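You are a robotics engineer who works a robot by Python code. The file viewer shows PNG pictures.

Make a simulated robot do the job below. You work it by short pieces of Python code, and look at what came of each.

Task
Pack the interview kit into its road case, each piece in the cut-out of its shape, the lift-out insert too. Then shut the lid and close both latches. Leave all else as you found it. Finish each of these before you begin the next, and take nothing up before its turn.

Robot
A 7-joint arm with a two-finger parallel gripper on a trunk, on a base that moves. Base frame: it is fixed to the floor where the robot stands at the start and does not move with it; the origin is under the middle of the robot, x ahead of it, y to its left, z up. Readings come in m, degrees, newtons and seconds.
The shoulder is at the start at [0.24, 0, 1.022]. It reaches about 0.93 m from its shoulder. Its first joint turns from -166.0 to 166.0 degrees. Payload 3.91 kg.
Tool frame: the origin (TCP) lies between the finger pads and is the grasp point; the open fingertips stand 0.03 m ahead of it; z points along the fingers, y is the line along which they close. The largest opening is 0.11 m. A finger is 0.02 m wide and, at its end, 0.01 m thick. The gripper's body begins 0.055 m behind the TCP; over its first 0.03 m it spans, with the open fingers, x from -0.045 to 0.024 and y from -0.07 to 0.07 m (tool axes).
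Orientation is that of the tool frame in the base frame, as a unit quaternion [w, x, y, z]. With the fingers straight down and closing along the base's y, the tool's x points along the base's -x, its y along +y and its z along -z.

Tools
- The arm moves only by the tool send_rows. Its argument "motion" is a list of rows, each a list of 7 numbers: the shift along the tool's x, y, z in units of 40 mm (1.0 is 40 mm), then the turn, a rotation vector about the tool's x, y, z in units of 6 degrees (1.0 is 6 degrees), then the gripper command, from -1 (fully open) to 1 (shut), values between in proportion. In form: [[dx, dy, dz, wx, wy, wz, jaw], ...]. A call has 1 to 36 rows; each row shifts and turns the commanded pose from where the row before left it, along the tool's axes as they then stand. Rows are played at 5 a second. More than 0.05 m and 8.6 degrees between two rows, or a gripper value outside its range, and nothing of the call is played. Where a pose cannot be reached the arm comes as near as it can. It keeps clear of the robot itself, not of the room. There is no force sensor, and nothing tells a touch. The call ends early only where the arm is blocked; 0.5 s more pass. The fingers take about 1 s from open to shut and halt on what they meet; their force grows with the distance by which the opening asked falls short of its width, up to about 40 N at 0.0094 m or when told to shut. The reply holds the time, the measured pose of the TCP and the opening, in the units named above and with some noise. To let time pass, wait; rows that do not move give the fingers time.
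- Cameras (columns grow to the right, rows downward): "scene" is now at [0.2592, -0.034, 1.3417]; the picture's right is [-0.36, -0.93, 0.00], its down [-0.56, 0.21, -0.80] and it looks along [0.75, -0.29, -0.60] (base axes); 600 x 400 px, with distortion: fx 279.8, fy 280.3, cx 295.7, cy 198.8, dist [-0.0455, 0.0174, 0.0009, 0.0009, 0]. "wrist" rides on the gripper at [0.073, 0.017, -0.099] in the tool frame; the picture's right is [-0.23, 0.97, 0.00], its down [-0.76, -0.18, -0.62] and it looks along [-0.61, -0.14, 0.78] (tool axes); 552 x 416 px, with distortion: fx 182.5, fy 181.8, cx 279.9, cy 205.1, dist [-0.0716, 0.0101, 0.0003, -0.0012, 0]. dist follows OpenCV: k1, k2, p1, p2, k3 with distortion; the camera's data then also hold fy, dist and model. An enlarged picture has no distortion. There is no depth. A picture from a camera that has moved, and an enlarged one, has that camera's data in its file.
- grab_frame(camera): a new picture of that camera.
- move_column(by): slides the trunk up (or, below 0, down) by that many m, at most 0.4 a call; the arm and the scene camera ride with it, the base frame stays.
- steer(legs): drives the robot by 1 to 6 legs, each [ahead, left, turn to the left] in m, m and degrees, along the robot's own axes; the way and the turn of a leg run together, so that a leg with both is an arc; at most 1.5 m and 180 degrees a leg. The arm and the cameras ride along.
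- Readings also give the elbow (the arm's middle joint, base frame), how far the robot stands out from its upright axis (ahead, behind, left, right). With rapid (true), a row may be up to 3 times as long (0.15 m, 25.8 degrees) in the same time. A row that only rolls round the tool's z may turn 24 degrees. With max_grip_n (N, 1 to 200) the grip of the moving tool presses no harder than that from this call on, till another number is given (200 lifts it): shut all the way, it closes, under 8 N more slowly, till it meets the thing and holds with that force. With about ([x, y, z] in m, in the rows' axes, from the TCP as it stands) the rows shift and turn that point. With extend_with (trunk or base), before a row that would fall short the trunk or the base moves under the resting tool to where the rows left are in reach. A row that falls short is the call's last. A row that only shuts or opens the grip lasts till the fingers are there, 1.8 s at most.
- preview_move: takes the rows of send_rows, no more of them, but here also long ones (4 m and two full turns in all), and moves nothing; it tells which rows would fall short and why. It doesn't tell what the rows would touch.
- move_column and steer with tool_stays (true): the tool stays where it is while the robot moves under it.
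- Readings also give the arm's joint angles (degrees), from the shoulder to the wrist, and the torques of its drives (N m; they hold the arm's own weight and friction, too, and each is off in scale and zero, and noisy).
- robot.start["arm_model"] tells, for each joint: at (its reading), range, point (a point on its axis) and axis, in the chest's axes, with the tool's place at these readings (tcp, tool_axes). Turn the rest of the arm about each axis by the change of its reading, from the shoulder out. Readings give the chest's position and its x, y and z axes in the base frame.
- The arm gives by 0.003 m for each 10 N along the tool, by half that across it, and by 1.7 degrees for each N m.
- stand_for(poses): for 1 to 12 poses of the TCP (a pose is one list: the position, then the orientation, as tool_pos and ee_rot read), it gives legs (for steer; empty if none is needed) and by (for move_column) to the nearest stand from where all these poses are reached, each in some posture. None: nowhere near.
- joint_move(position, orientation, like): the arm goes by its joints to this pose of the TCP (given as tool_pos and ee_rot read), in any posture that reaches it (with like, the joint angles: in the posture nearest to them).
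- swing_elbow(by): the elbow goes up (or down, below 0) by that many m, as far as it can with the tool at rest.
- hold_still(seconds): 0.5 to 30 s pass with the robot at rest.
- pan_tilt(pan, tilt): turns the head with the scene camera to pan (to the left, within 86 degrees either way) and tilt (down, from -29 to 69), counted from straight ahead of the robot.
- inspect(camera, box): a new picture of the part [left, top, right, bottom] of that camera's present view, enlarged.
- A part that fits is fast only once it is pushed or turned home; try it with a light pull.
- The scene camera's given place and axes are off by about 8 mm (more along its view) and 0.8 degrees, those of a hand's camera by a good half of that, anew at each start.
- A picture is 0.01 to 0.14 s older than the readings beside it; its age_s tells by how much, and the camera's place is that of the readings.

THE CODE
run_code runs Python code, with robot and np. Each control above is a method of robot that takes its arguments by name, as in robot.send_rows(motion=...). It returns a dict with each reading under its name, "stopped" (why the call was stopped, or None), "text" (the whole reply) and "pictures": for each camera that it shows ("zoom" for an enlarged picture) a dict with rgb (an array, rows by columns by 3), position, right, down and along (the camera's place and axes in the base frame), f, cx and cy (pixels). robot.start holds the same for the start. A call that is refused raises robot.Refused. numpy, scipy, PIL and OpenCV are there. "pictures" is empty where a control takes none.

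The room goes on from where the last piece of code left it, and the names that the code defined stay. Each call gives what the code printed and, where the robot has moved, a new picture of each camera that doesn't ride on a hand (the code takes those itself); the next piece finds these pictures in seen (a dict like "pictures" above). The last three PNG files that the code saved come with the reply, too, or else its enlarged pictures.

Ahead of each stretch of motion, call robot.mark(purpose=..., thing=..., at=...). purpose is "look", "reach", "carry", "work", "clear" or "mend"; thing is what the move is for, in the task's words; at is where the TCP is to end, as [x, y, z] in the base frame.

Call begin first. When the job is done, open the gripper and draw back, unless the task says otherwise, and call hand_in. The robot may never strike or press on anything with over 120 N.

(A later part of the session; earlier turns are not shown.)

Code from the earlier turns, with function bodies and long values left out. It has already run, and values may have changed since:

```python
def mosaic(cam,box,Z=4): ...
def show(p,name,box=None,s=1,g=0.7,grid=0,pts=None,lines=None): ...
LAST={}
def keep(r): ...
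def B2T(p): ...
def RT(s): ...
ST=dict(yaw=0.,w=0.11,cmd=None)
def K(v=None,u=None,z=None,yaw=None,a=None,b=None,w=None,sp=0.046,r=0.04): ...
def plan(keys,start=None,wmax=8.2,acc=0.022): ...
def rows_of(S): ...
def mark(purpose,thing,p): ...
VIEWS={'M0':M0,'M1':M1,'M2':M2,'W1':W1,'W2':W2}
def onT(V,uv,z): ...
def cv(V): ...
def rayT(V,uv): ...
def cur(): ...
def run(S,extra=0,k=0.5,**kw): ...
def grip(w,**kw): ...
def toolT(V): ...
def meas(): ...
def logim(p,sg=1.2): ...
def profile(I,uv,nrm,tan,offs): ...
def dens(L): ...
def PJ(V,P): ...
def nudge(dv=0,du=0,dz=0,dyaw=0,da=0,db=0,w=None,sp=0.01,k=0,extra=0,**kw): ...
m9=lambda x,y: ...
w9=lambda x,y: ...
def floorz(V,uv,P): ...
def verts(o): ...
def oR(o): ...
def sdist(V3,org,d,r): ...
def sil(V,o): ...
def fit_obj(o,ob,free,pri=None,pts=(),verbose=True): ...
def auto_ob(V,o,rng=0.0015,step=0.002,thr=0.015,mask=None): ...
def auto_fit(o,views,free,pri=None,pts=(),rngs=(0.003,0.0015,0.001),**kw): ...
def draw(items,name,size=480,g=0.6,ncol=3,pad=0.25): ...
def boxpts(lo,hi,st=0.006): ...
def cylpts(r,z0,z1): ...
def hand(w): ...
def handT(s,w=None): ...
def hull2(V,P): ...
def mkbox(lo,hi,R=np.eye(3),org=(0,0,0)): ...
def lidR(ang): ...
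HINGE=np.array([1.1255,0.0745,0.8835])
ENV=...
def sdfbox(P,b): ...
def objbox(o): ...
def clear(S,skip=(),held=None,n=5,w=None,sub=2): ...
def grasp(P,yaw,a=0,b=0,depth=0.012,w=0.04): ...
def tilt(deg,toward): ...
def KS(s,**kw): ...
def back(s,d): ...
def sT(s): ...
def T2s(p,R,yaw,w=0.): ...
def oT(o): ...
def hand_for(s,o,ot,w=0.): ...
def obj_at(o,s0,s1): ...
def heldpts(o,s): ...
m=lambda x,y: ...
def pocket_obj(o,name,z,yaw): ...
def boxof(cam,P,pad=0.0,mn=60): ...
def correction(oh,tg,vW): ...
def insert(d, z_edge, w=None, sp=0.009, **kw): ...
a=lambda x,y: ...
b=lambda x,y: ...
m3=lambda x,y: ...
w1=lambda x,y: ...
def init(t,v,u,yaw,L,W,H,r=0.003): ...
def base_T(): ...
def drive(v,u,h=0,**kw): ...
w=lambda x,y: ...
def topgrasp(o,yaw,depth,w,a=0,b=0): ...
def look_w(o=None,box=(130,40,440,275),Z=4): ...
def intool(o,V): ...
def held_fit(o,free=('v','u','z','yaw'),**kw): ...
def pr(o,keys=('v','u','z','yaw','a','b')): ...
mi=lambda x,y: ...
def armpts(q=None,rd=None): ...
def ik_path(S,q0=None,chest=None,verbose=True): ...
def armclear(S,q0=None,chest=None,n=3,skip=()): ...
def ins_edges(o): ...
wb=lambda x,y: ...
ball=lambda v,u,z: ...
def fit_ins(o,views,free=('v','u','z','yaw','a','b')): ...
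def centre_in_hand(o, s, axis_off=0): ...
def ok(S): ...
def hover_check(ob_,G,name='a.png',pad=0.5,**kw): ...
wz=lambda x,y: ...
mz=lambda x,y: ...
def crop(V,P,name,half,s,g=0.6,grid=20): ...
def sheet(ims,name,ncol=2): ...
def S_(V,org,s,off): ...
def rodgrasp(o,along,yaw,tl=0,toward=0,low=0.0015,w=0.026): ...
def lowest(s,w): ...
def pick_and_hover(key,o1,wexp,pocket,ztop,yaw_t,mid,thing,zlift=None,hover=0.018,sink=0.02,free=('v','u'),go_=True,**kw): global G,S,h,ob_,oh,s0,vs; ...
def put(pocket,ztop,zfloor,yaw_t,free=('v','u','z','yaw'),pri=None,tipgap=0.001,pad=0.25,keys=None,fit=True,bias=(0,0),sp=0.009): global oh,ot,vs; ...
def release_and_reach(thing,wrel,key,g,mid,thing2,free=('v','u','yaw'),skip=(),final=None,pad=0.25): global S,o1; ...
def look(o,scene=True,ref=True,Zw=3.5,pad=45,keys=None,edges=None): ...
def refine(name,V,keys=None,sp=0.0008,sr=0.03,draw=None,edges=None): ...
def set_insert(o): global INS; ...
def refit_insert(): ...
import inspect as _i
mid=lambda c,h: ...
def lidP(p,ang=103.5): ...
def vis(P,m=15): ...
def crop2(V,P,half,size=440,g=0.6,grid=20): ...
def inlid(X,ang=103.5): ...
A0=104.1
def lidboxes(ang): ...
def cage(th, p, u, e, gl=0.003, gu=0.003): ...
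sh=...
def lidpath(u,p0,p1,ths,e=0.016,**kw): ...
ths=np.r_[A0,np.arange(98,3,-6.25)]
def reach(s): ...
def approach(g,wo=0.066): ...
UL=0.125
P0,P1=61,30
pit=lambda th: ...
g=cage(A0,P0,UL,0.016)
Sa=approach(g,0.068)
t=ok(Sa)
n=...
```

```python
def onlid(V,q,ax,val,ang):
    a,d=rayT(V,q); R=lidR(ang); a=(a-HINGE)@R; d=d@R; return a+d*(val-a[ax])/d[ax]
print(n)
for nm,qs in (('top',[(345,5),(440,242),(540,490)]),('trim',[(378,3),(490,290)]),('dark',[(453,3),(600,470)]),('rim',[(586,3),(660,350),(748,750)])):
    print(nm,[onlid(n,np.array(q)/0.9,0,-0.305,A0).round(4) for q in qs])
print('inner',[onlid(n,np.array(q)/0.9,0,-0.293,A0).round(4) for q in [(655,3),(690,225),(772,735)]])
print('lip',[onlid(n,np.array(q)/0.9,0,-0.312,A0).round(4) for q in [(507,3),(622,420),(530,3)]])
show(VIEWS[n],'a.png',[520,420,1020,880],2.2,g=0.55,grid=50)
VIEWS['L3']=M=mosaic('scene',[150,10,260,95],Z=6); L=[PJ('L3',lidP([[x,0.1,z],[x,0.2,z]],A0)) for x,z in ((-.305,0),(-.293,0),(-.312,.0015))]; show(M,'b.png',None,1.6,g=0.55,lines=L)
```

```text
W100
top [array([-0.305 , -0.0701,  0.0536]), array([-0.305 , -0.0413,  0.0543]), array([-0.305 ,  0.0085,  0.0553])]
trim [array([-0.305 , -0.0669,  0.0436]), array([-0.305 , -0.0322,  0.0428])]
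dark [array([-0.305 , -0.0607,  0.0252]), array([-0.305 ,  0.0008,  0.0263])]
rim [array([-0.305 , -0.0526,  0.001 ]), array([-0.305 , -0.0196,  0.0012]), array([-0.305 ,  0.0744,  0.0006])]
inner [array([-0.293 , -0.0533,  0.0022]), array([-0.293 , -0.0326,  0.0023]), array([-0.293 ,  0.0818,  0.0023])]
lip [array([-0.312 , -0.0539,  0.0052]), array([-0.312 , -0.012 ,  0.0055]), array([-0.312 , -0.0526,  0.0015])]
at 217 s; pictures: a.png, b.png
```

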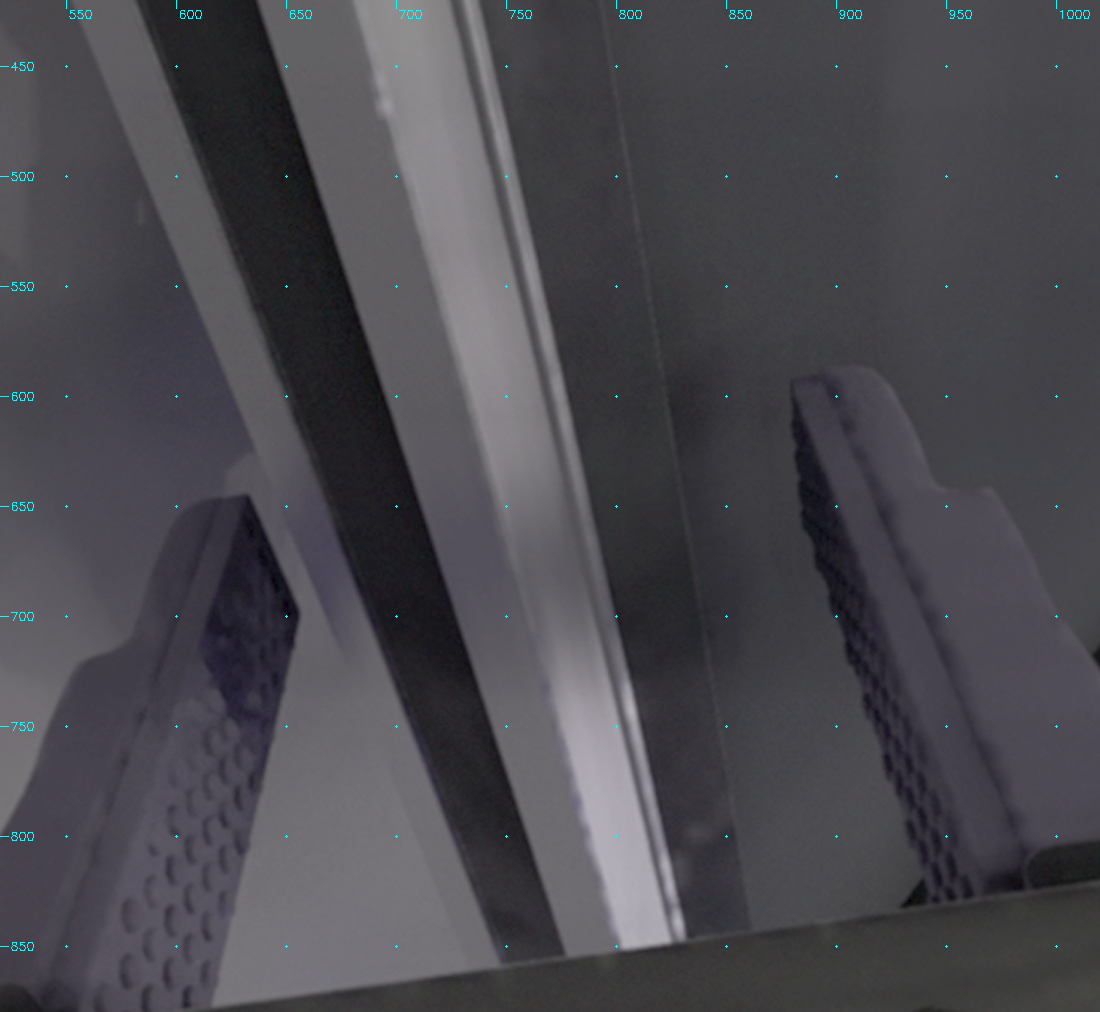

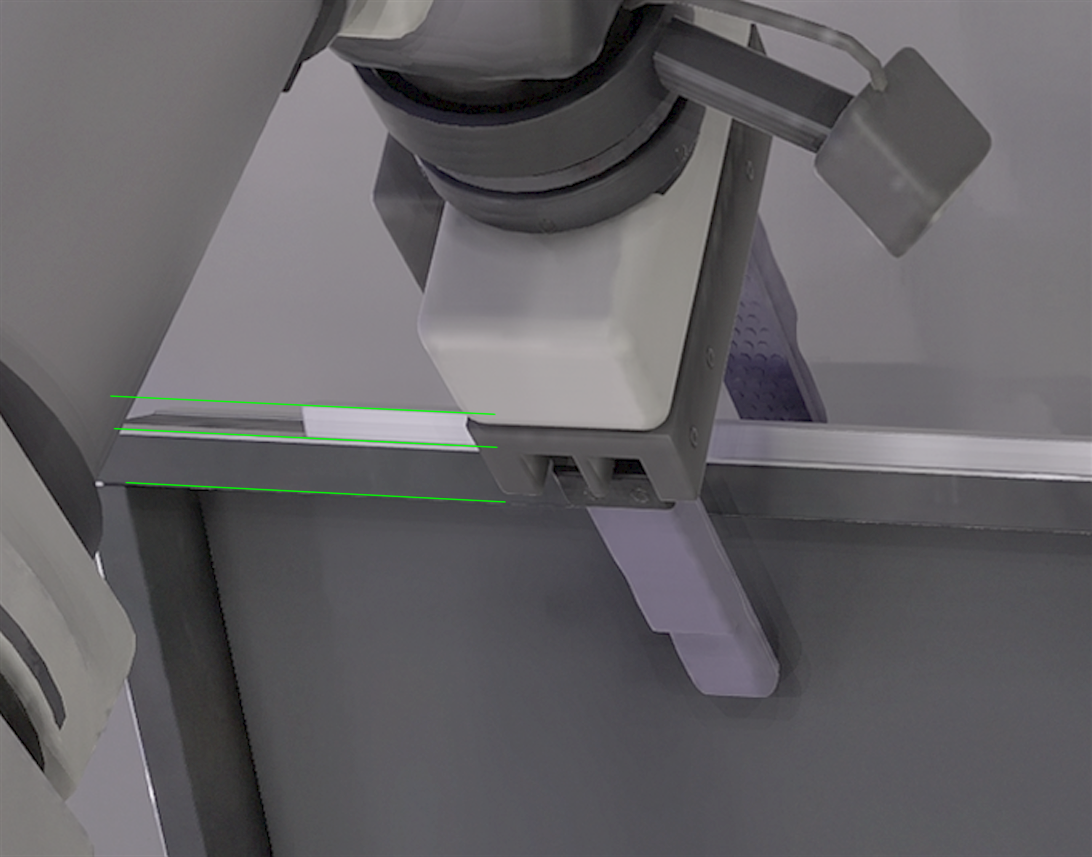

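```python
ne=onlid('L3',np.array([128,490])/1.6,2,0.0,A0); print('near edge',ne.round(4),[onlid('L3',np.array(q)/1.6,1,ne[1],A0).round(4) for q in [(202,492),(270,850)]])
print([onlid(n,np.array(q)/0.9,0,-0.012,A0).round(4) for q in [(1070,5),(980,560),(1160,5),(1020,575)]])
TL=0.054
def lidboxes(ang):
    R=lidR(ang); f=lambda lo,hi:mkbox(lo,hi,R,HINGE)
    return {'lidtop':f((-.305,-.213,.034),(0,.213,TL)),'lidL':f((-.305,.2,0),(0,.213,TL)),'lidR':f((-.305,-.213,0),(0,-.2,TL)),'lidB':f((-.013,-.213,0),(0,.213,TL)),'lidF':f((-.305,-.213,0),(-.292,.213,TL)),'lidlip':f((-.312,-.15,0.001),(-.3,.15,.008))}
exec(_i.getsource(cage).replace('y,.042]','y,TL]'))
pit=lambda th:np.interp(th,[0,50,80,A0],[30,51,61,61])
en=lambda th:np.interp(th,[0,10,60,90,A0],[0.014,0.015,0.02,0.017,0.010])
for th in (A0,100,95,90,79,70,60,50,40,30,15,8,4):
    s=cage(th,pit(th),UL,en(th),gl=0.002,gu=0.002); ENV.update(lidboxes(th)); print(th,s.round(4),reach(s).round(3),end=' '); clear(s,n=3)
ENV.update(lidboxes(A0)); clear(np.r_[ST['m'],0.0648],n=3); print(cur())
```

```text
near edge [-0.2912  0.1998  0.    ] [array([-0.287 ,  0.1998,  0.0335]), array([-0.1973,  0.1998,  0.0306])]
[array([-0.012 , -0.0693,  0.0338]), array([-0.012 ,  0.1926,  0.0305]), array([-0.012 , -0.0592,  0.0035]), array([-0.012 ,  0.1986,  0.0042])]
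104.1 [  1.2215   0.125    1.1719  90.       0.     -29.       0.0523] 0.691 clear: [(('fing', 'lidF'), 2.1, 0.0), (('fing', 'lidtop'), 2.1, 0.0), (('fing', 'lidlip'), 8.6, 0.0)]
100 [  1.2012   0.125    1.178   90.       0.     -29.       0.0541] 0.675 clear: [(('fing', 'lidtop'), 2.3, 0.0), (('fing', 'lidF'), 2.3, 0.0), (('fing', 'lidlip'), 7.9, 0.0)]
95 [  1.1758   0.125    1.1836  90.       0.     -29.       0.056 ] 0.655 clear: [(('fing', 'lidtop'), 2.0, 0.0), (('fing', 'lidF'), 2.0, 0.0), (('fing', 'lidlip'), 7.3, 0.0)]
90 [  1.1499   0.125    1.1869  90.       0.     -29.       0.0575] 0.634 clear: [(('fing', 'lidtop'), 2.2, 0.0), (('fing', 'lidF'), 2.2, 0.0), (('fing', 'lidlip'), 6.9, 0.0)]
79 [  1.0905   0.125    1.19    90.       0.     -29.3333   0.0593] 0.585 clear: [(('fing', 'lidtop'), 2.0, 0.0), (('fing', 'lidF'), 2.0, 0.0), (('fing', 'lidlip'), 5.5, 0.0)]
70 [  1.0427   0.125    1.183   90.       0.     -32.3333   0.0595] 0.535 clear: [(('fing', 'lidF'), 2.0, 0.0), (('fing', 'lidtop'), 2.1, 0.0), (('fing', 'lidlip'), 5.1, 0.0)]
60 [  0.9917   0.125    1.1667  90.       0.     -35.6667   0.059 ] 0.48 clear: [(('fing', 'lidF'), 2.2, 0.0), (('fing', 'lidtop'), 2.2, 0.0), (('fing', 'lidlip'), 4.1, 0.0)]
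50 [  0.9421   0.125    1.1446  90.       0.     -39.       0.058 ] 0.425 clear: [(('fing', 'lidtop'), 1.7, 0.0), (('fing', 'lidF'), 1.8, 0.0), (('fing', 'lidlip'), 2.9, 0.0)]
40 [  0.9007   0.125    1.111   90.       0.     -43.2      0.0597] 0.373 clear: [(('fing', 'lidtop'), 1.7, 0.0), (('fing', 'lidF'), 2.2, 0.0), (('fing', 'lidlip'), 2.4, 0.0)]
30 [  0.866    0.125    1.0705  90.       0.     -47.4      0.0619] 0.33 clear: [(('fing', 'lidtop'), 1.8, 0.0), (('fing', 'lidlip'), 2.2, 0.0), (('fing', 'lidF'), 2.7, 0.0)]
15 [  0.8314   0.125    0.9991  90.       0.     -53.7      0.0668] 0.294 clear: [(('fing', 'lidtop'), 1.8, 0.0), (('fing', 'lidlip'), 2.3, 0.0), (('fing', 'lidF'), 3.9, 0.0)]
8 [  0.8222   0.125    0.9637  90.       0.     -56.64     0.0696] 0.292 clear: [(('fing', 'lidtop'), 1.8, 0.0), (('fing', 'lidlip'), 2.0, 0.0), (('fing', 'lidF'), 4.2, 0.0)]
4 [  0.8189   0.125    0.9431  90.       0.     -58.32     0.0714] 0.296 clear: [(('fing', 'lidtop'), 1.7, 0.0), (('fing', 'lidlip'), 2.0, 0.0), (('fing', 'lidF'), 4.4, 0.0)]
clear: [(('fing', 'lidF'), 4.2, 0.0), (('fing', 'lidtop'), 4.2, 0.0), (('fing', 'lidlip'), 18.7, 0.0)]
[  1.2162   0.1238   1.1726  90.1732  -0.0266 -29.0427   0.06  ]
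at 217 s; pictures: none, as the robot has not moved
```

```python
def cagew(th,w,side,e=None,u=None):
    # fixed opening w; side 1: the spare play lies under the lid, -1: above it, 0: shared
    s=cage(th,pit(th),UL if u is None else u,en(th) if e is None else e,gl=0.0005,gu=0.0005); c=-RT(s)[:,1]; s[:3]-=c*side*(w-s[6])/2; s[6]=w; return s
def prof(a,b,n):
    t=np.linspace(0,1,n+1); return a+(b-a)*(t*t*(3-2*t)*0.8+0.2*t)
T_=prof(A0,50,14); S=np.array([cur()]+[cagew(th,0.060,np.interp(th,[70,85,100],[0,0.5,0.8])) for th in T_[1:]])
print(T_.round(1)); print(np.linalg.norm(np.diff(S[:,:3],axis=0),axis=1).round(3)); print(S[:3]); armclear(S); t=ok(S); print(t)
if t=='OK':
    mark('work','lid',S[-1]); run(S,k=0)
    n=look_w(box=(60,0,500,290),Z=3)
    L=[PJ(n,lidP([[x,-0.06,z],[x,0.12,z]],50)) for x,z in ((-.305,0),(-.305,TL),(-.312,.0015))]
    show(VIEWS[n],'a.png',None,0.8,g=0.6,lines=L)
```

```text
[104.1 102.7 100.2  96.7  92.4  87.6  82.4  77.   71.7  66.5  61.7  57.4  53.9  51.4  50. ]
[0.005 0.013 0.018 0.021 0.025 0.028 0.029 0.029 0.028 0.026 0.023 0.019 0.014 0.008]
[[  1.2162   0.1238   1.1726  90.1732  -0.0266 -29.0427   0.06  ]
 [  1.2111   0.125    1.1722  90.       0.     -29.       0.06  ]
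 [  1.1988   0.125    1.1761  90.       0.     -29.       0.06  ]]
ik end q [-72.  90.  62. 119.  91.  78.  67.] max err 0.0002
arm: [(('fore', 'lidlip'), 139, 0), (('fore', 'lidF'), 144, 0), (('fore', 'lidtop'), 167, 0)] elbow end [0.504 0.232 1.15 ]
OK
t 219.8 rows 14 at [  0.9432   0.1262   1.1457  89.9612   0.1659 -39.0491] err mm [1.1 1.2 1. ] deg [-0.04  0.17 -0.05] width 0.0602 
  q [-72.5, 90.1, 63.1, 119.3, 91.8, 77.3, 67.0] elbow [0.502 0.23  1.155] tau [1.09, 15.09, -9.35, -0.57, 0.32, -0.92, 0.0]
at 220 s; pictures: scene, a.png
```

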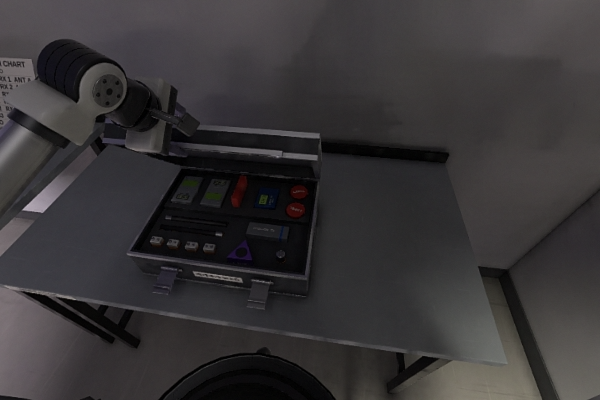

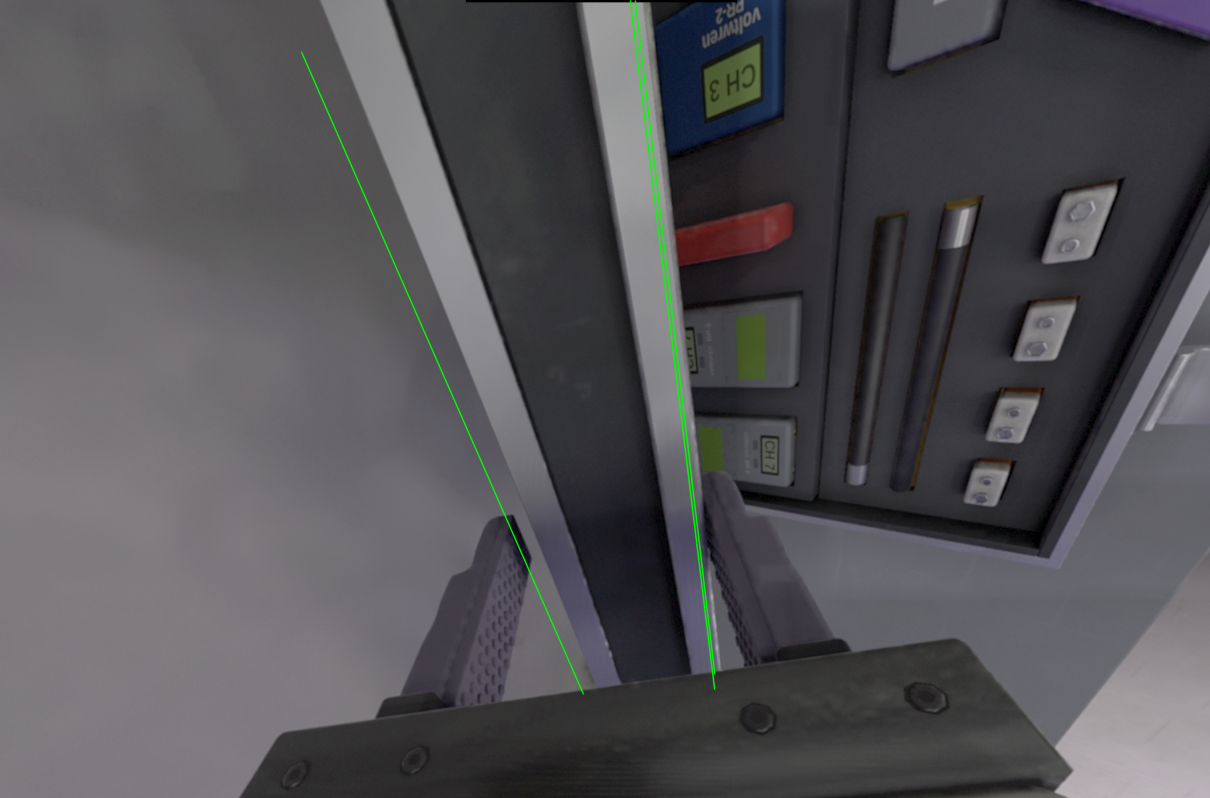

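```python
for nm,qs in (('top',[(322,3),(420,250),(520,490)]),('trim',[(388,3),(545,450)]),('dark',[(580,3),(655,450)]),('rim',[(650,3),(690,360),(718,660)])):
    print(nm,[onlid(n,np.array(q)/0.8,0,-0.305,50).round(4) for q in qs])
mark('work','lid',cur())
hd=np.radians(LAST['robot x, y, heading'][2]+15.3)
r=keep(robot.steer(legs=[[float(-0.2*np.cos(hd)),float(0.2*np.sin(hd)),0]],tool_stays=True)); print(r['stopped'],r['time'],r['robot x, y, heading'],r['joint angles'],r['width'])
ST['m']=meas(); print(ST['m'],cur(),B2T(r['elbow']))
n=look_w(box=(60,0,500,290),Z=3)
L=[PJ(n,lidP([[x,-0.06,z],[x,0.12,z]],49.5)) for x,z in ((-.305,0),(-.305,0.05),(-.312,.0015))]
show(VIEWS[n],'a.png',None,0.8,g=0.6,lines=L)
```

```text
top [array([-0.305 , -0.0636,  0.0476]), array([-0.305 , -0.0316,  0.0478]), array([-0.305 ,  0.0243,  0.0469])]
trim [array([-0.305 , -0.0612,  0.0376]), array([-0.305 ,  0.0147,  0.0365])]
dark [array([-0.305 , -0.0544,  0.0084]), array([-0.305 ,  0.0215,  0.0084])]
rim [array([-0.305 , -0.0519, -0.0023]), array([-0.305 ,  0.0016, -0.0029]), array([-0.305 ,  0.1118, -0.002 ])]
stopped in leg 1: the robot was blocked (the scanner: something stands in the base's way); the commanded pose is now the measured one 224.8 [0.1363, -0.2708, 9.4] [-58.6, 93.4, 67.9, 104.1, 95.6, 74.3, 68.0] 0.0602
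[  0.942    0.1247   1.1446  89.8832   0.1137 -39.0073] [  0.9421   0.125    1.1446  90.       0.     -39.       0.06  ] [0.4909 0.2247 1.1752]
at 225 s; pictures: scene, a.png
```

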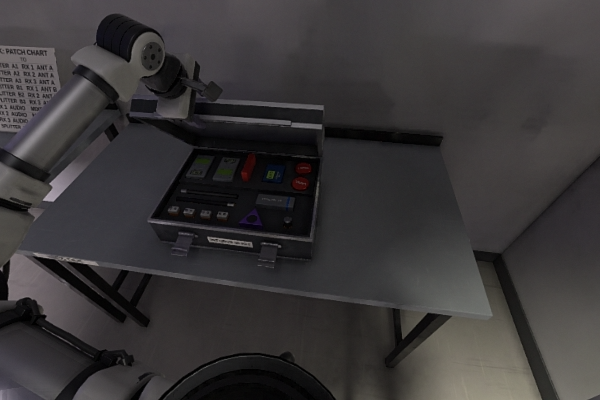

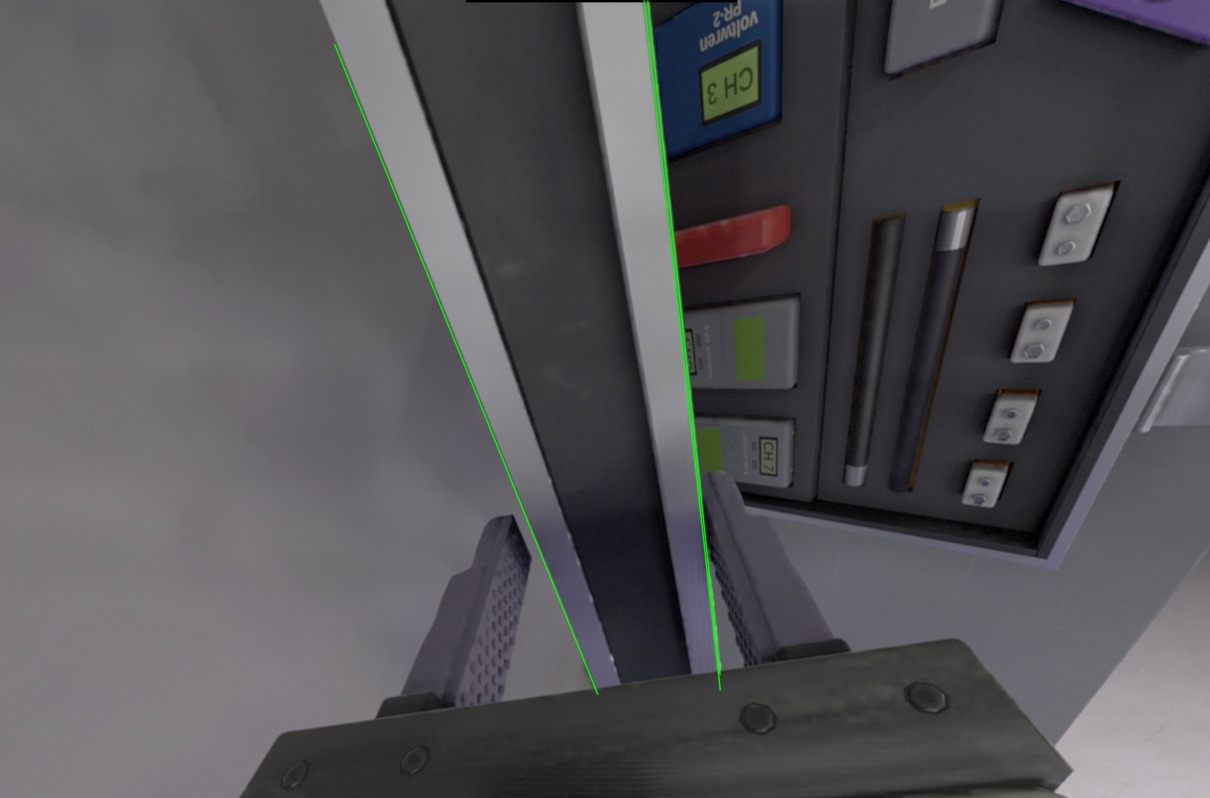

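```python
ST['cmd'][:6]=ST['m']
M=mosaic('scene',[140,140,330,275],Z=6); VIEWS['F2']=M; refine('F2',M,keys=['rim']); refine(n,VIEWS[n],keys=['rim'])
sh=B2T(np.array(LAST['chest position'])+0.1*np.array(LAST['chest axes'][0])); print('shoulder',sh)
TL=0.050
T_=prof(49.6,4.5,14); S=np.array([cur()]+[cagew(th,0.068,-1) for th in T_[1:]])
print(S[[0,1,2,-1]]); 
for th,s in list(zip(T_,S))[2::4]:
    ENV.update(lidboxes(th)); clear(s,n=4)
armclear(S); t=ok(S); print(t,min(reach(s) for s in S))
if t=='OK':
    mark('work','lid',S[-1]); run(S,k=0)
    n=look_w(box=(150,20,460,280),Z=5)
    L=[PJ(n,lidP([[x,0.04,z],[x,0.12,z]],4.5)) for x,z in ((-.305,0),(-.305,TL),(-.312,.0015))]+[PJ(n,[[0.818,0.04,0.8828],[0.818,0.12,0.8828]])]
    show(VIEWS[n],'a.png',None,0.8,g=0.6,lines=L,grid=100)
    VIEWS['F3']=M=mosaic('scene',[140,190,330,285],Z=6); show(M,'b.png',None,1.1,g=0.6)
```

```text
F2 edges 348 of 348 med mm 0.0 d [ 0.     -0.0002  0.0003 -0.0045  0.0064 -0.0018]
W102 edges 97 of 194 med mm 0.01 d [-0.0005  0.0005  0.0003  0.0065 -0.0095  0.0116]
shoulder [ 0.417  -0.1291  1.1406]
[[  0.942    0.1247   1.1446  89.8832   0.1137 -39.0073   0.06  ]
 [  0.9401   0.125    1.1439  90.       0.     -39.6595   0.068 ]
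 [  0.9308   0.125    1.137   90.       0.     -40.5486   0.068 ]
 [  0.8192   0.125    0.9456  90.       0.     -58.11     0.068 ]]
clear: [(('fing', 'lidF'), 0.5, 0.0), (('fing', 'lidlip'), 1.3, 0.0), (('fing', 'lidtop'), 16.5, 0.0), (('body', 'lidlip'), 62.3, 0.0)]
clear: [(('fing', 'lidlip'), 0.9, 0.0), (('fing', 'lidF'), 1.1, 0.0), (('fing', 'lidtop'), 13.6, 0.0), (('body', 'lidF'), 64.6, 0.0)]
clear: [(('fing', 'lidlip'), 0.8, 0.0), (('fing', 'lidF'), 2.5, 0.0), (('fing', 'lidtop'), 8.0, 0.0), (('body', 'lidtop'), 57.9, 0.0)]
clear: [(('fing', 'lidlip'), 0.5, 0.0), (('fing', 'lidF'), 2.9, 0.0), (('fing', 'lidtop'), 4.3, 0.0), (('fing', 'caseF'), 9.4, 0.0)]
ik end q [-94.  62.  94. 133. 127.  49.  75.] max err 0.0001
arm: [(('fore', 'lidtop'), 157, 14), (('fore', 'lidF'), 157, 14), (('fore', 'lidlip'), 171, 14)] elbow end [0.296 0.166 0.97 ]
OK 0.3514258321193683
t 227.9 rows 14 at [  0.8201   0.1258   0.9439  90.2103   0.1713 -57.8683] err mm [ 0.9  0.8 -1.8] deg [0.21 0.17 0.24] width 0.0687 
  q [-93.7, 62.5, 94.1, 133.0, 127.0, 49.1, 74.4] elbow [0.294 0.166 0.97 ] tau [0.5, 10.94, -9.61, 6.09, 0.22, -1.96, -0.07]
at 228 s; pictures: scene, a.png, b.png
```

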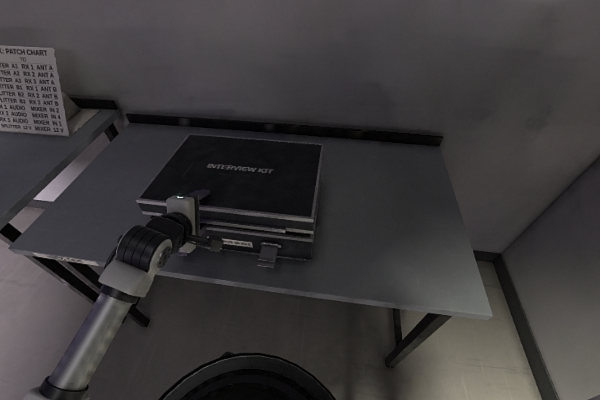

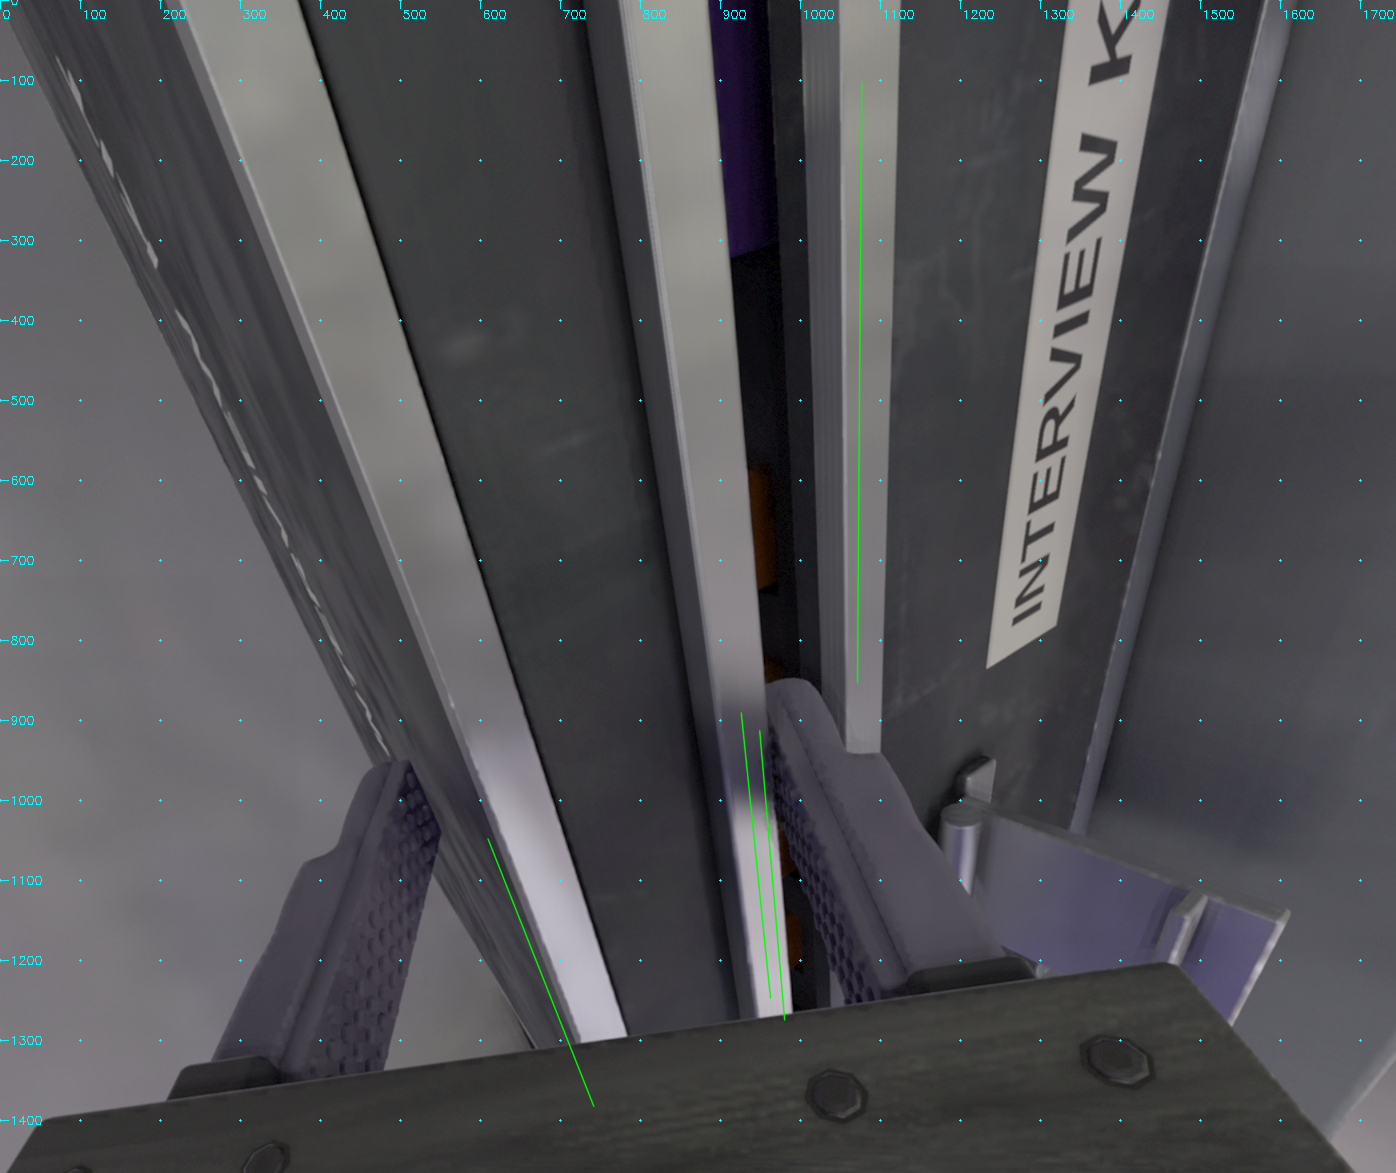

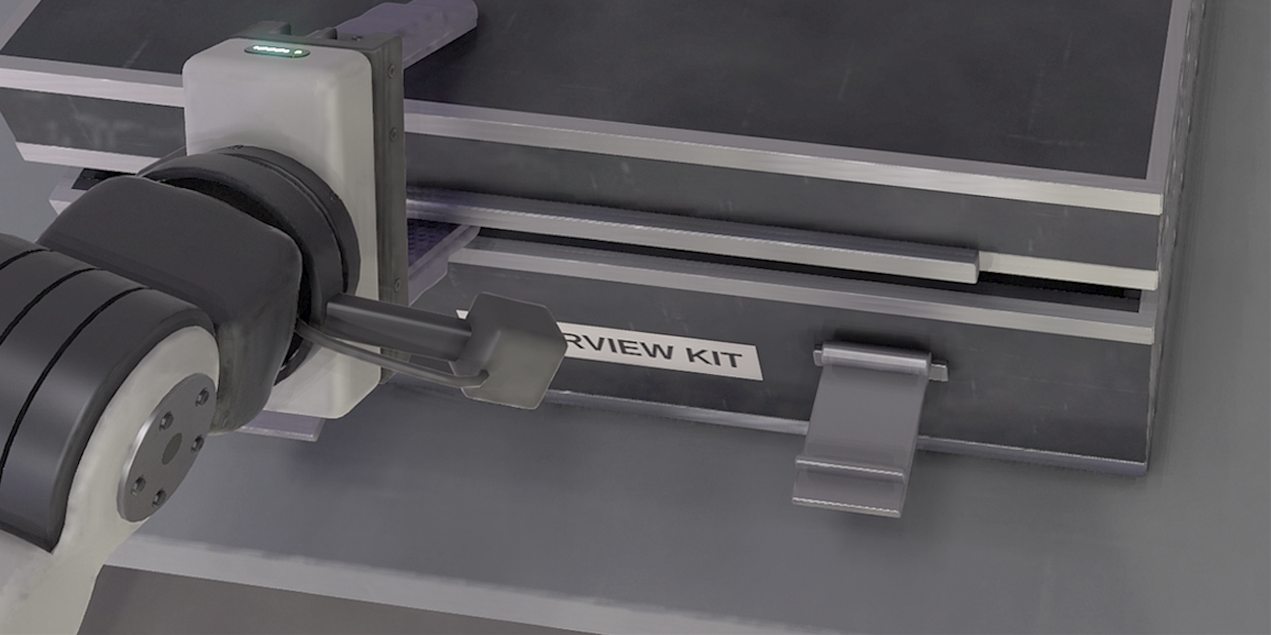

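```python
V=n; print(V,toolT(V),B2T(cv(V)['position']))
ref={'tip':([0.7549,0.166,0.8415],(1613,1139)),'hook':([0.7664,0.1656,0.8526],(1490,1118)),'bar':([0.8111,0.1652,0.8544],(1201,1016))}
for k,(P,q) in ref.items(): print(k,np.array(PJ(V,[P,P]))[0].round(),q)
def onv(V,q,v):
    a,d=rayT(V,q); return a+d*(v-a[0])/d[0]
for nm,qs in (('rimtop',[(1050,10),(1053,500),(1057,900)]),('trimlow',[(1125,10),(1112,500),(1102,900)]),('bottom',[(1615,10),(1480,540),(1362,1030)])):
    print(nm,[onv(V,q,0.8183).round(4) for q in qs])
print('rim inner',[onT(V,q,0.8828).round(4) for q in [(1003,10),(1016,500),(1025,820)]])
print('lip low',[onv(V,q,0.812).round(4) for q in [(885,10),(925,500),(990,1260)]],'lip top',[onv(V,q,0.812).round(4) for q in [(785,10),(848,500)]])
s=np.r_[toolT(V),0]; R=RT(s)
for zt in (0.03,0.0325): print('tip',(s[:3]+R@[0.01,0.0687/2,zt]).round(4),PJ(V,[s[:3]+R@[0.01,0.0687/2,zt],s[:3]+R@[0.01,-0.0687/2,zt],s[:3]+R@[-0.01,-0.0687/2,zt]]).round())
show(VIEWS[V],'a.png',[880,760,1280,1100],3,g=0.55,grid=50)
sheet([crop2('F3',[0.818,0.11,0.895],90,600,grid=20),crop2('F3',[0.815,-0.105,0.895],130,600,grid=50)],'b.png',2)
```

```text
W103 [  0.821    0.1263   0.9435  90.2549   0.242  -57.8104] [0.7312 0.048  0.9799]
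tip [1634. 1144.] (1613, 1139)
hook [1496. 1141.] (1490, 1118)
bar [1211. 1020.] (1201, 1016)
rimtop [array([0.8183, 0.0336, 0.8859]), array([0.8183, 0.0727, 0.8858]), array([0.8183, 0.1269, 0.8854])]
trimlow [array([0.8183, 0.0346, 0.8762]), array([0.8183, 0.0754, 0.876 ]), array([0.8183, 0.1318, 0.8755])]
bottom [array([0.8183, 0.0442, 0.7854]), array([0.8183, 0.106 , 0.7856]), array([0.8183, 0.2153, 0.7826])]
rim inner [array([0.827 , 0.0315, 0.8828]), array([0.827 , 0.0734, 0.8828]), array([0.827 , 0.117 , 0.8828])]
lip low [array([0.812 , 0.0328, 0.9102]), array([0.812 , 0.0661, 0.9102]), array([0.812 , 0.1882, 0.9094])] lip top [array([0.812 , 0.0318, 0.9195]), array([0.812 , 0.0636, 0.9195])]
tip [0.8281 0.1163 0.8985] [[ 942.  856.]
 [ 512.  946.]
 [ 554. 1042.]]
tip [0.8302 0.1163 0.8971] [[ 939.  849.]
 [ 515.  938.]
 [ 556. 1033.]]
at 228 s; pictures: a.png, b.png
```

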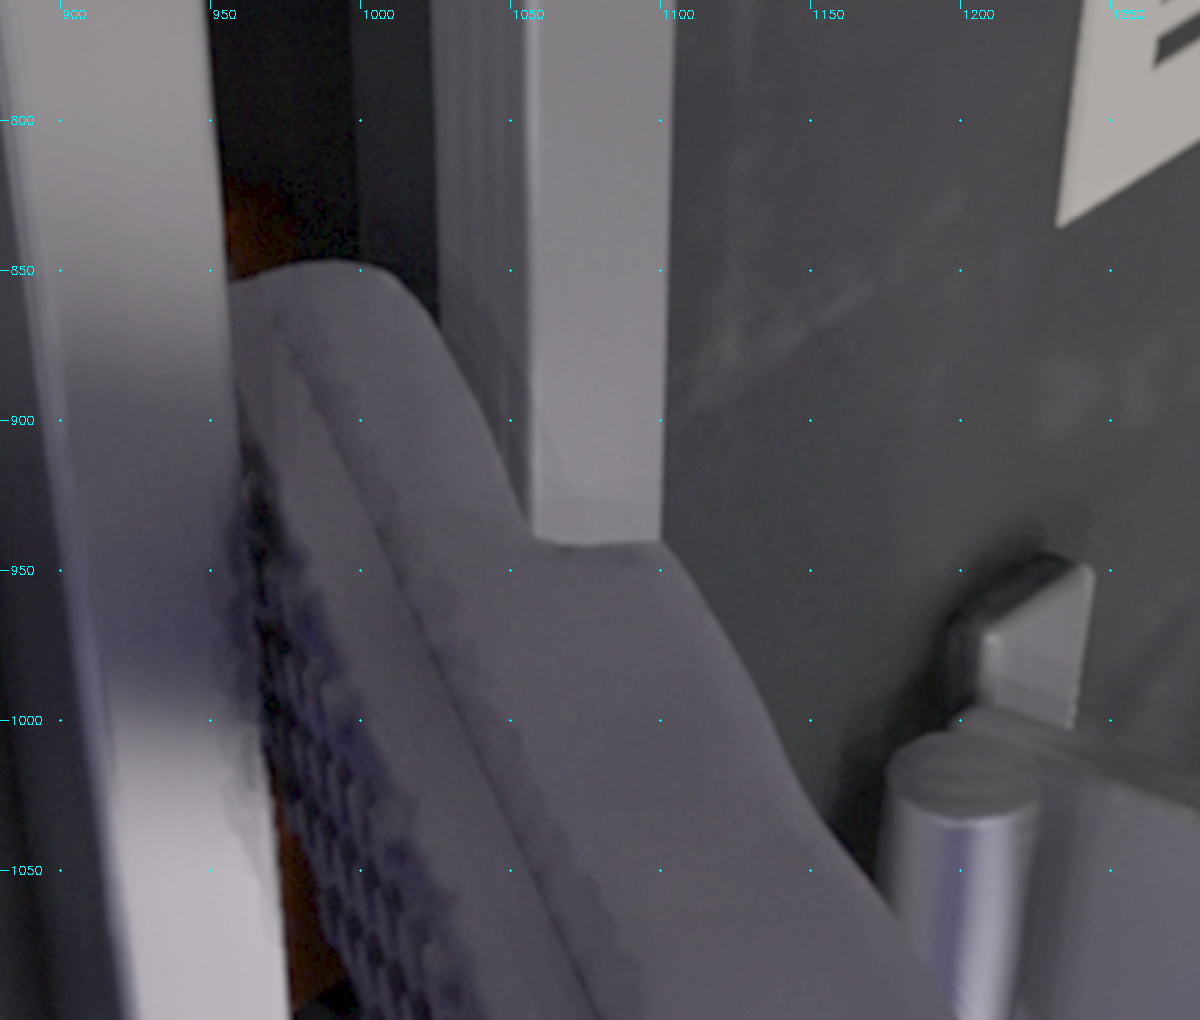

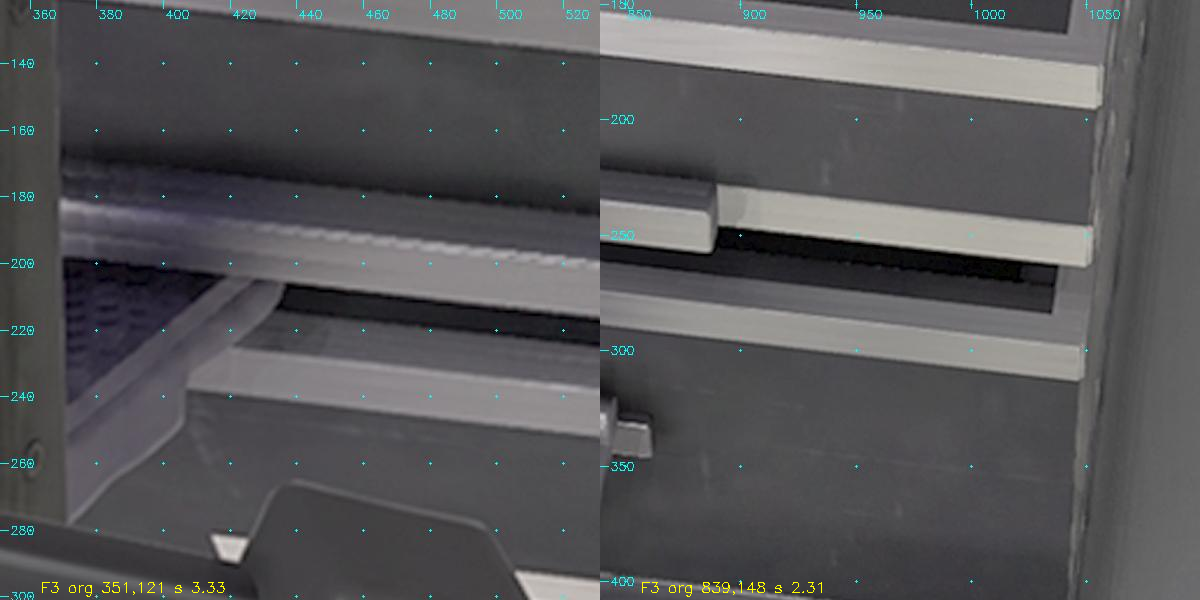

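```python
def lowtip(v,u,z,p,w,hd=0,zt=0.03):
    # hand state that puts the lower pad's tip edge at (v,u,z); fingers pitched p below level, pointing at heading hd
    a,b=tilt(90-p,180+hd); s=np.array([0,0,0,90+hd,a,b,w],float); s[:3]=np.array([v,u,z])-RT(s)@[0,w/2,zt]; return s
off=cur()[:3]-ST['m'][:3]; print(off)
k1=lowtip(0.8165,UL,0.898,31,0.068); k2=lowtip(0.8165,UL,0.8805,30,0.068); k3=lowtip(0.806,UL,0.8795,30,0.068)
S=plan([KS(k1,sp=0.005,r=0.002),KS(k2,sp=0.005,r=0.002),KS(k3,sp=0.008)]); ENV.update(lidboxes(0)); clear(S[-3:],n=4); t=ok(S); print(t,len(S))
print(np.array([s[:3]+RT(s)@[0,0.034,0.03] for s in S]).round(4))
if t=='OK':
    mark('work','lid',k2); run(S,k=0.5)
    n=look_w(box=(150,20,460,280),Z=5); show(VIEWS[n],'a.png',None,0.7,g=0.6,grid=100)
    VIEWS['F4']=M=mosaic('scene',[125,180,335,285],Z=6); show(M,'b.png',None,1.1,g=0.6)
```

```text
[-0.0009 -0.0008  0.0018]
clear: [(('fing', 'lidlip'), 0.2, 0.0), (('fing', 'caseF'), 1.9, 0.0), (('fing', 'lidF'), 4.1, 0.0), (('fing', 'lidtop'), 4.9, 2.0)]
OK 8
[[0.8267 0.125  0.9009]
 [0.8222 0.125  0.8996]
 [0.8178 0.125  0.8983]
 [0.8165 0.125  0.894 ]
 [0.8165 0.125  0.8891]
 [0.8165 0.125  0.8842]
 [0.8135 0.125  0.8802]
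 [0.806  0.125  0.8795]]
t 229.8 rows 7 at [  0.7979   0.1245   0.9253  90.1211   0.0866 -59.8911] err mm [ 0.9 -0.5  1.4] deg [0.12 0.09 0.11] width 0.0679 
  q [-100.5, 61.0, 99.8, 134.5, 127.9, 44.3, 78.3] elbow [0.264 0.146 0.96 ] tau [0.99, 9.67, -7.32, 5.22, -0.03, -0.9, -0.02]
at 230 s; pictures: scene, a.png, b.png
```

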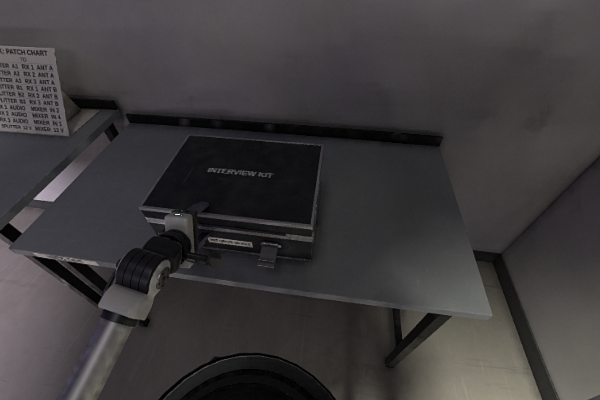

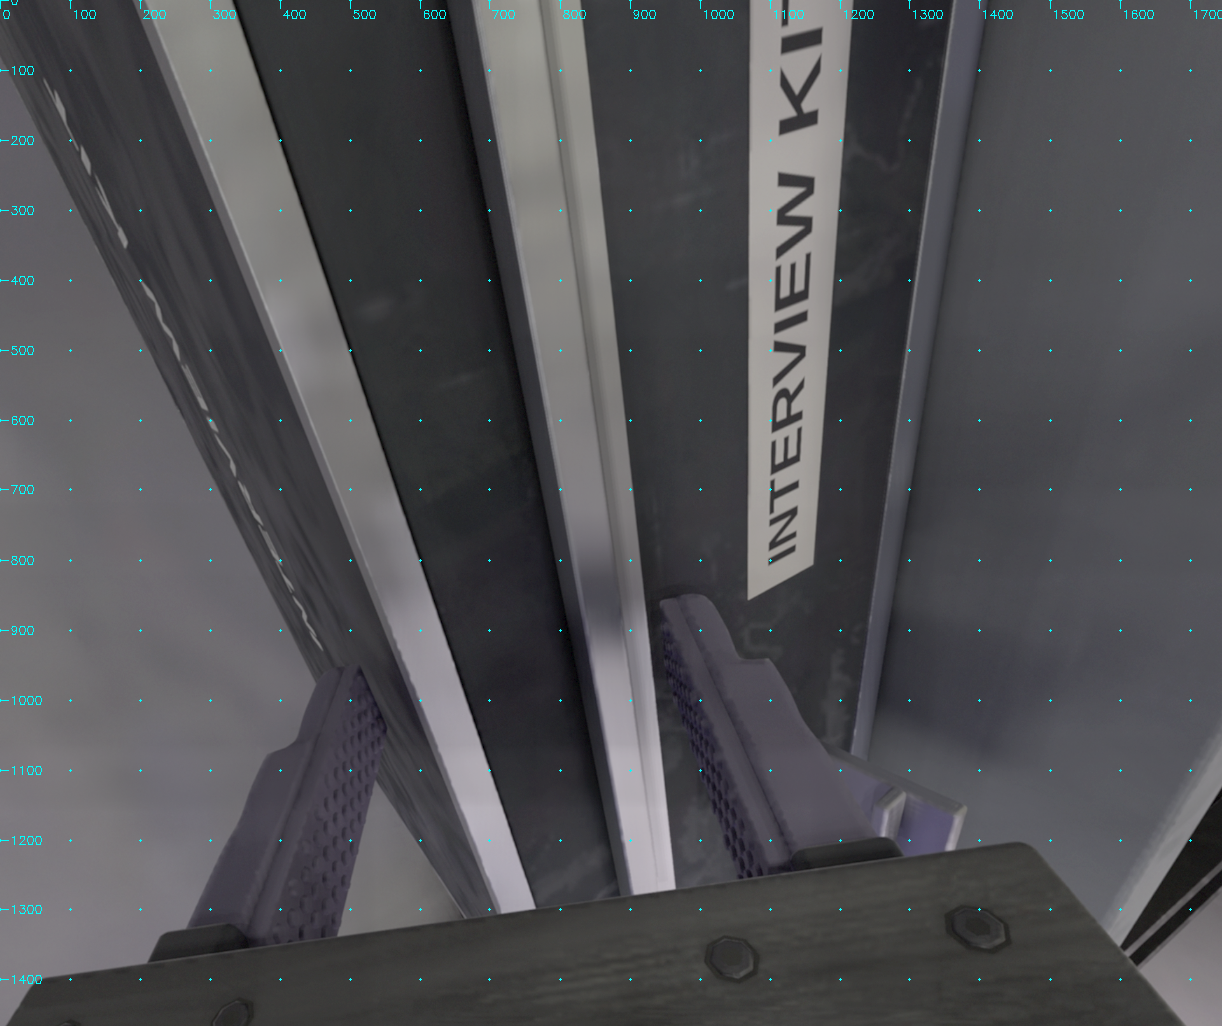

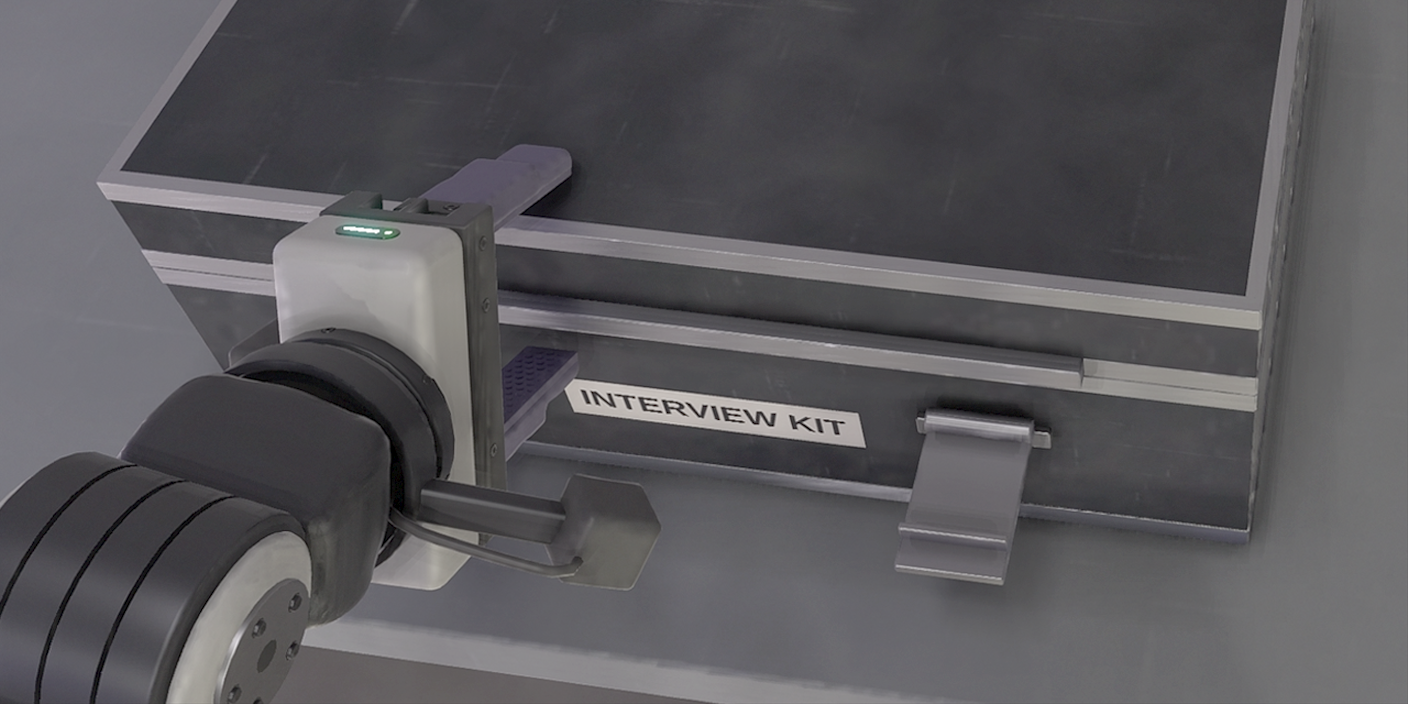

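```python
def onu(V,q,u):
    a,d=rayT(V,q); return a+d*(u-a[1])/d[1]
print('W103 profile',{k:onu('W103',q,0.1662).round(4)[[0,2]] for k,q in dict(root=(1207,998),rootin=(1197,1004),bar=(1201,1016),tip=(1613,1139),hook=(1480,1130),hookroot=(1503,1120)).items()})
for nm,P,q in (('case rim R',[0.8177,-0.137,0.8828],np.array((1257,395))/1.1),('tipR',[0.755,-0.0537,0.8415],np.array((1003,585))/1.1),('lid top R',[0.8177,-0.137,0.9335],np.array((1261,313))/1.1)):
    print(nm,np.array(PJ('F4',[P,P]))[0].round(1),q.round(1),onT('F4',q,P[2]).round(4))
print(ENV['latchL'])
HL=np.array([0.8115,0.854])
def flap(phi,r,nn): ph=np.radians(phi); return HL+r*np.array([-np.cos(ph),np.sin(ph)])+nn*np.array([np.sin(ph),np.cos(ph)])
def latchkeys(u,p,hd,w=0.07,vend=0.804,sp=0.016):
    f=np.array([np.cos(np.radians(p)),-np.sin(np.radians(p))]); ks=[]
    for ph in (-5,15,35,55,72):
        T=flap(ph,0.058,-0.005)+0.012*f if ph<p else flap(ph,0.046,-0.005)
        ks.append(KS(lowtip(T[0],u,T[1],p,w,hd),sp=sp,r=0.01))
    ks.append(KS(lowtip(vend,u,0.900,p,w,hd),sp=0.007)); return ks
for p,hd in ((25,0),(30,0)):
    pre=[KS(lowtip(0.768,0.128,0.874,29,0.07,0),sp=0.025,r=0.02),KS(lowtip(0.762,0.138,0.826,p,0.07,hd),sp=0.025,r=0.02),KS(lowtip(0.764,0.186,0.825,p,0.07,hd),sp=0.02,r=0.012)]
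    S0=plan(pre); S=plan(pre+latchkeys(0.186,p,hd)); print(p,hd,len(S)); clear(S0,n=4); clear(S,n=5,skip=('latchL',)); armclear(S); print(ok(S))
```

```text
W103 profile {'root': array([0.8163, 0.8484]), 'rootin': array([0.8165, 0.851 ]), 'bar': array([0.8138, 0.8535]), 'tip': array([0.757 , 0.8419]), 'hook': array([0.7691, 0.8513]), 'hookroot': array([0.7681, 0.8473])}
case rim R [1144.7  361.1] [1142.7  359.1] [ 0.8185 -0.1361  0.8828]
tipR [912.7 529.3] [911.8 531.8] [ 0.7539 -0.0536  0.8415]
lid top R [1149.4  283.9] [1146.4  284.5] [ 0.8173 -0.1359  0.9335]
(array([0.787, 0.186, 0.849]), array([0.033, 0.021, 0.009]), array([[1., 0., 0.],
       [0., 1., 0.],
       [0., 0., 1.]]))
25 0 14
clear: [(('fing', 'lidF'), 4.0, 1.5), (('fing', 'lidtop'), 4.0, 1.5), (('fing', 'lidlip'), 8.4, 0.0), (('fing', 'latchL'), 9.2, 4.5)]
clear: [(('fing', 'lidtop'), 4.0, 1.0), (('fing', 'lidF'), 4.0, 1.0), (('fing', 'lidlip'), 8.4, 0.0), (('fing', 'caseF'), 11.6, 0.0), (('fing', 'foamF'), 29.1, 0.0)]
ik end q [-102.   70.   99.  127.  114.   30.   87.] max err 0.0003
arm: [(('fore', 'latchL'), 165, 6), (('fore', 'lidF'), 173, 0), (('fore', 'lidtop'), 173, 0)] elbow end [0.245 0.162 1.012]
OK
30 0 14
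clear: [(('fing', 'lidF'), 3.6, 1.5), (('fing', 'lidtop'), 3.6, 1.5), (('fing', 'latchL'), 8.1, 5.0), (('fing', 'lidlip'), 8.4, 0.0)]
clear: [(('fing', 'lidtop'), 4.0, 1.0), (('fing', 'lidF'), 4.0, 1.0), (('fing', 'lidlip'), 8.4, 0.0), (('fing', 'caseF'), 11.6, 0.0), (('fing', 'foamF'), 29.1, 0.0)]
ik end q [-99.  71.  96. 127. 114.  37.  85.] max err 0.0002
arm: [(('fore', 'latchL'), 163, 5), (('fore', 'lidF'), 173, 0), (('fore', 'lidtop'), 173, 0)] elbow end [0.258 0.172 1.018]
OK
at 230 s; pictures: scene
```

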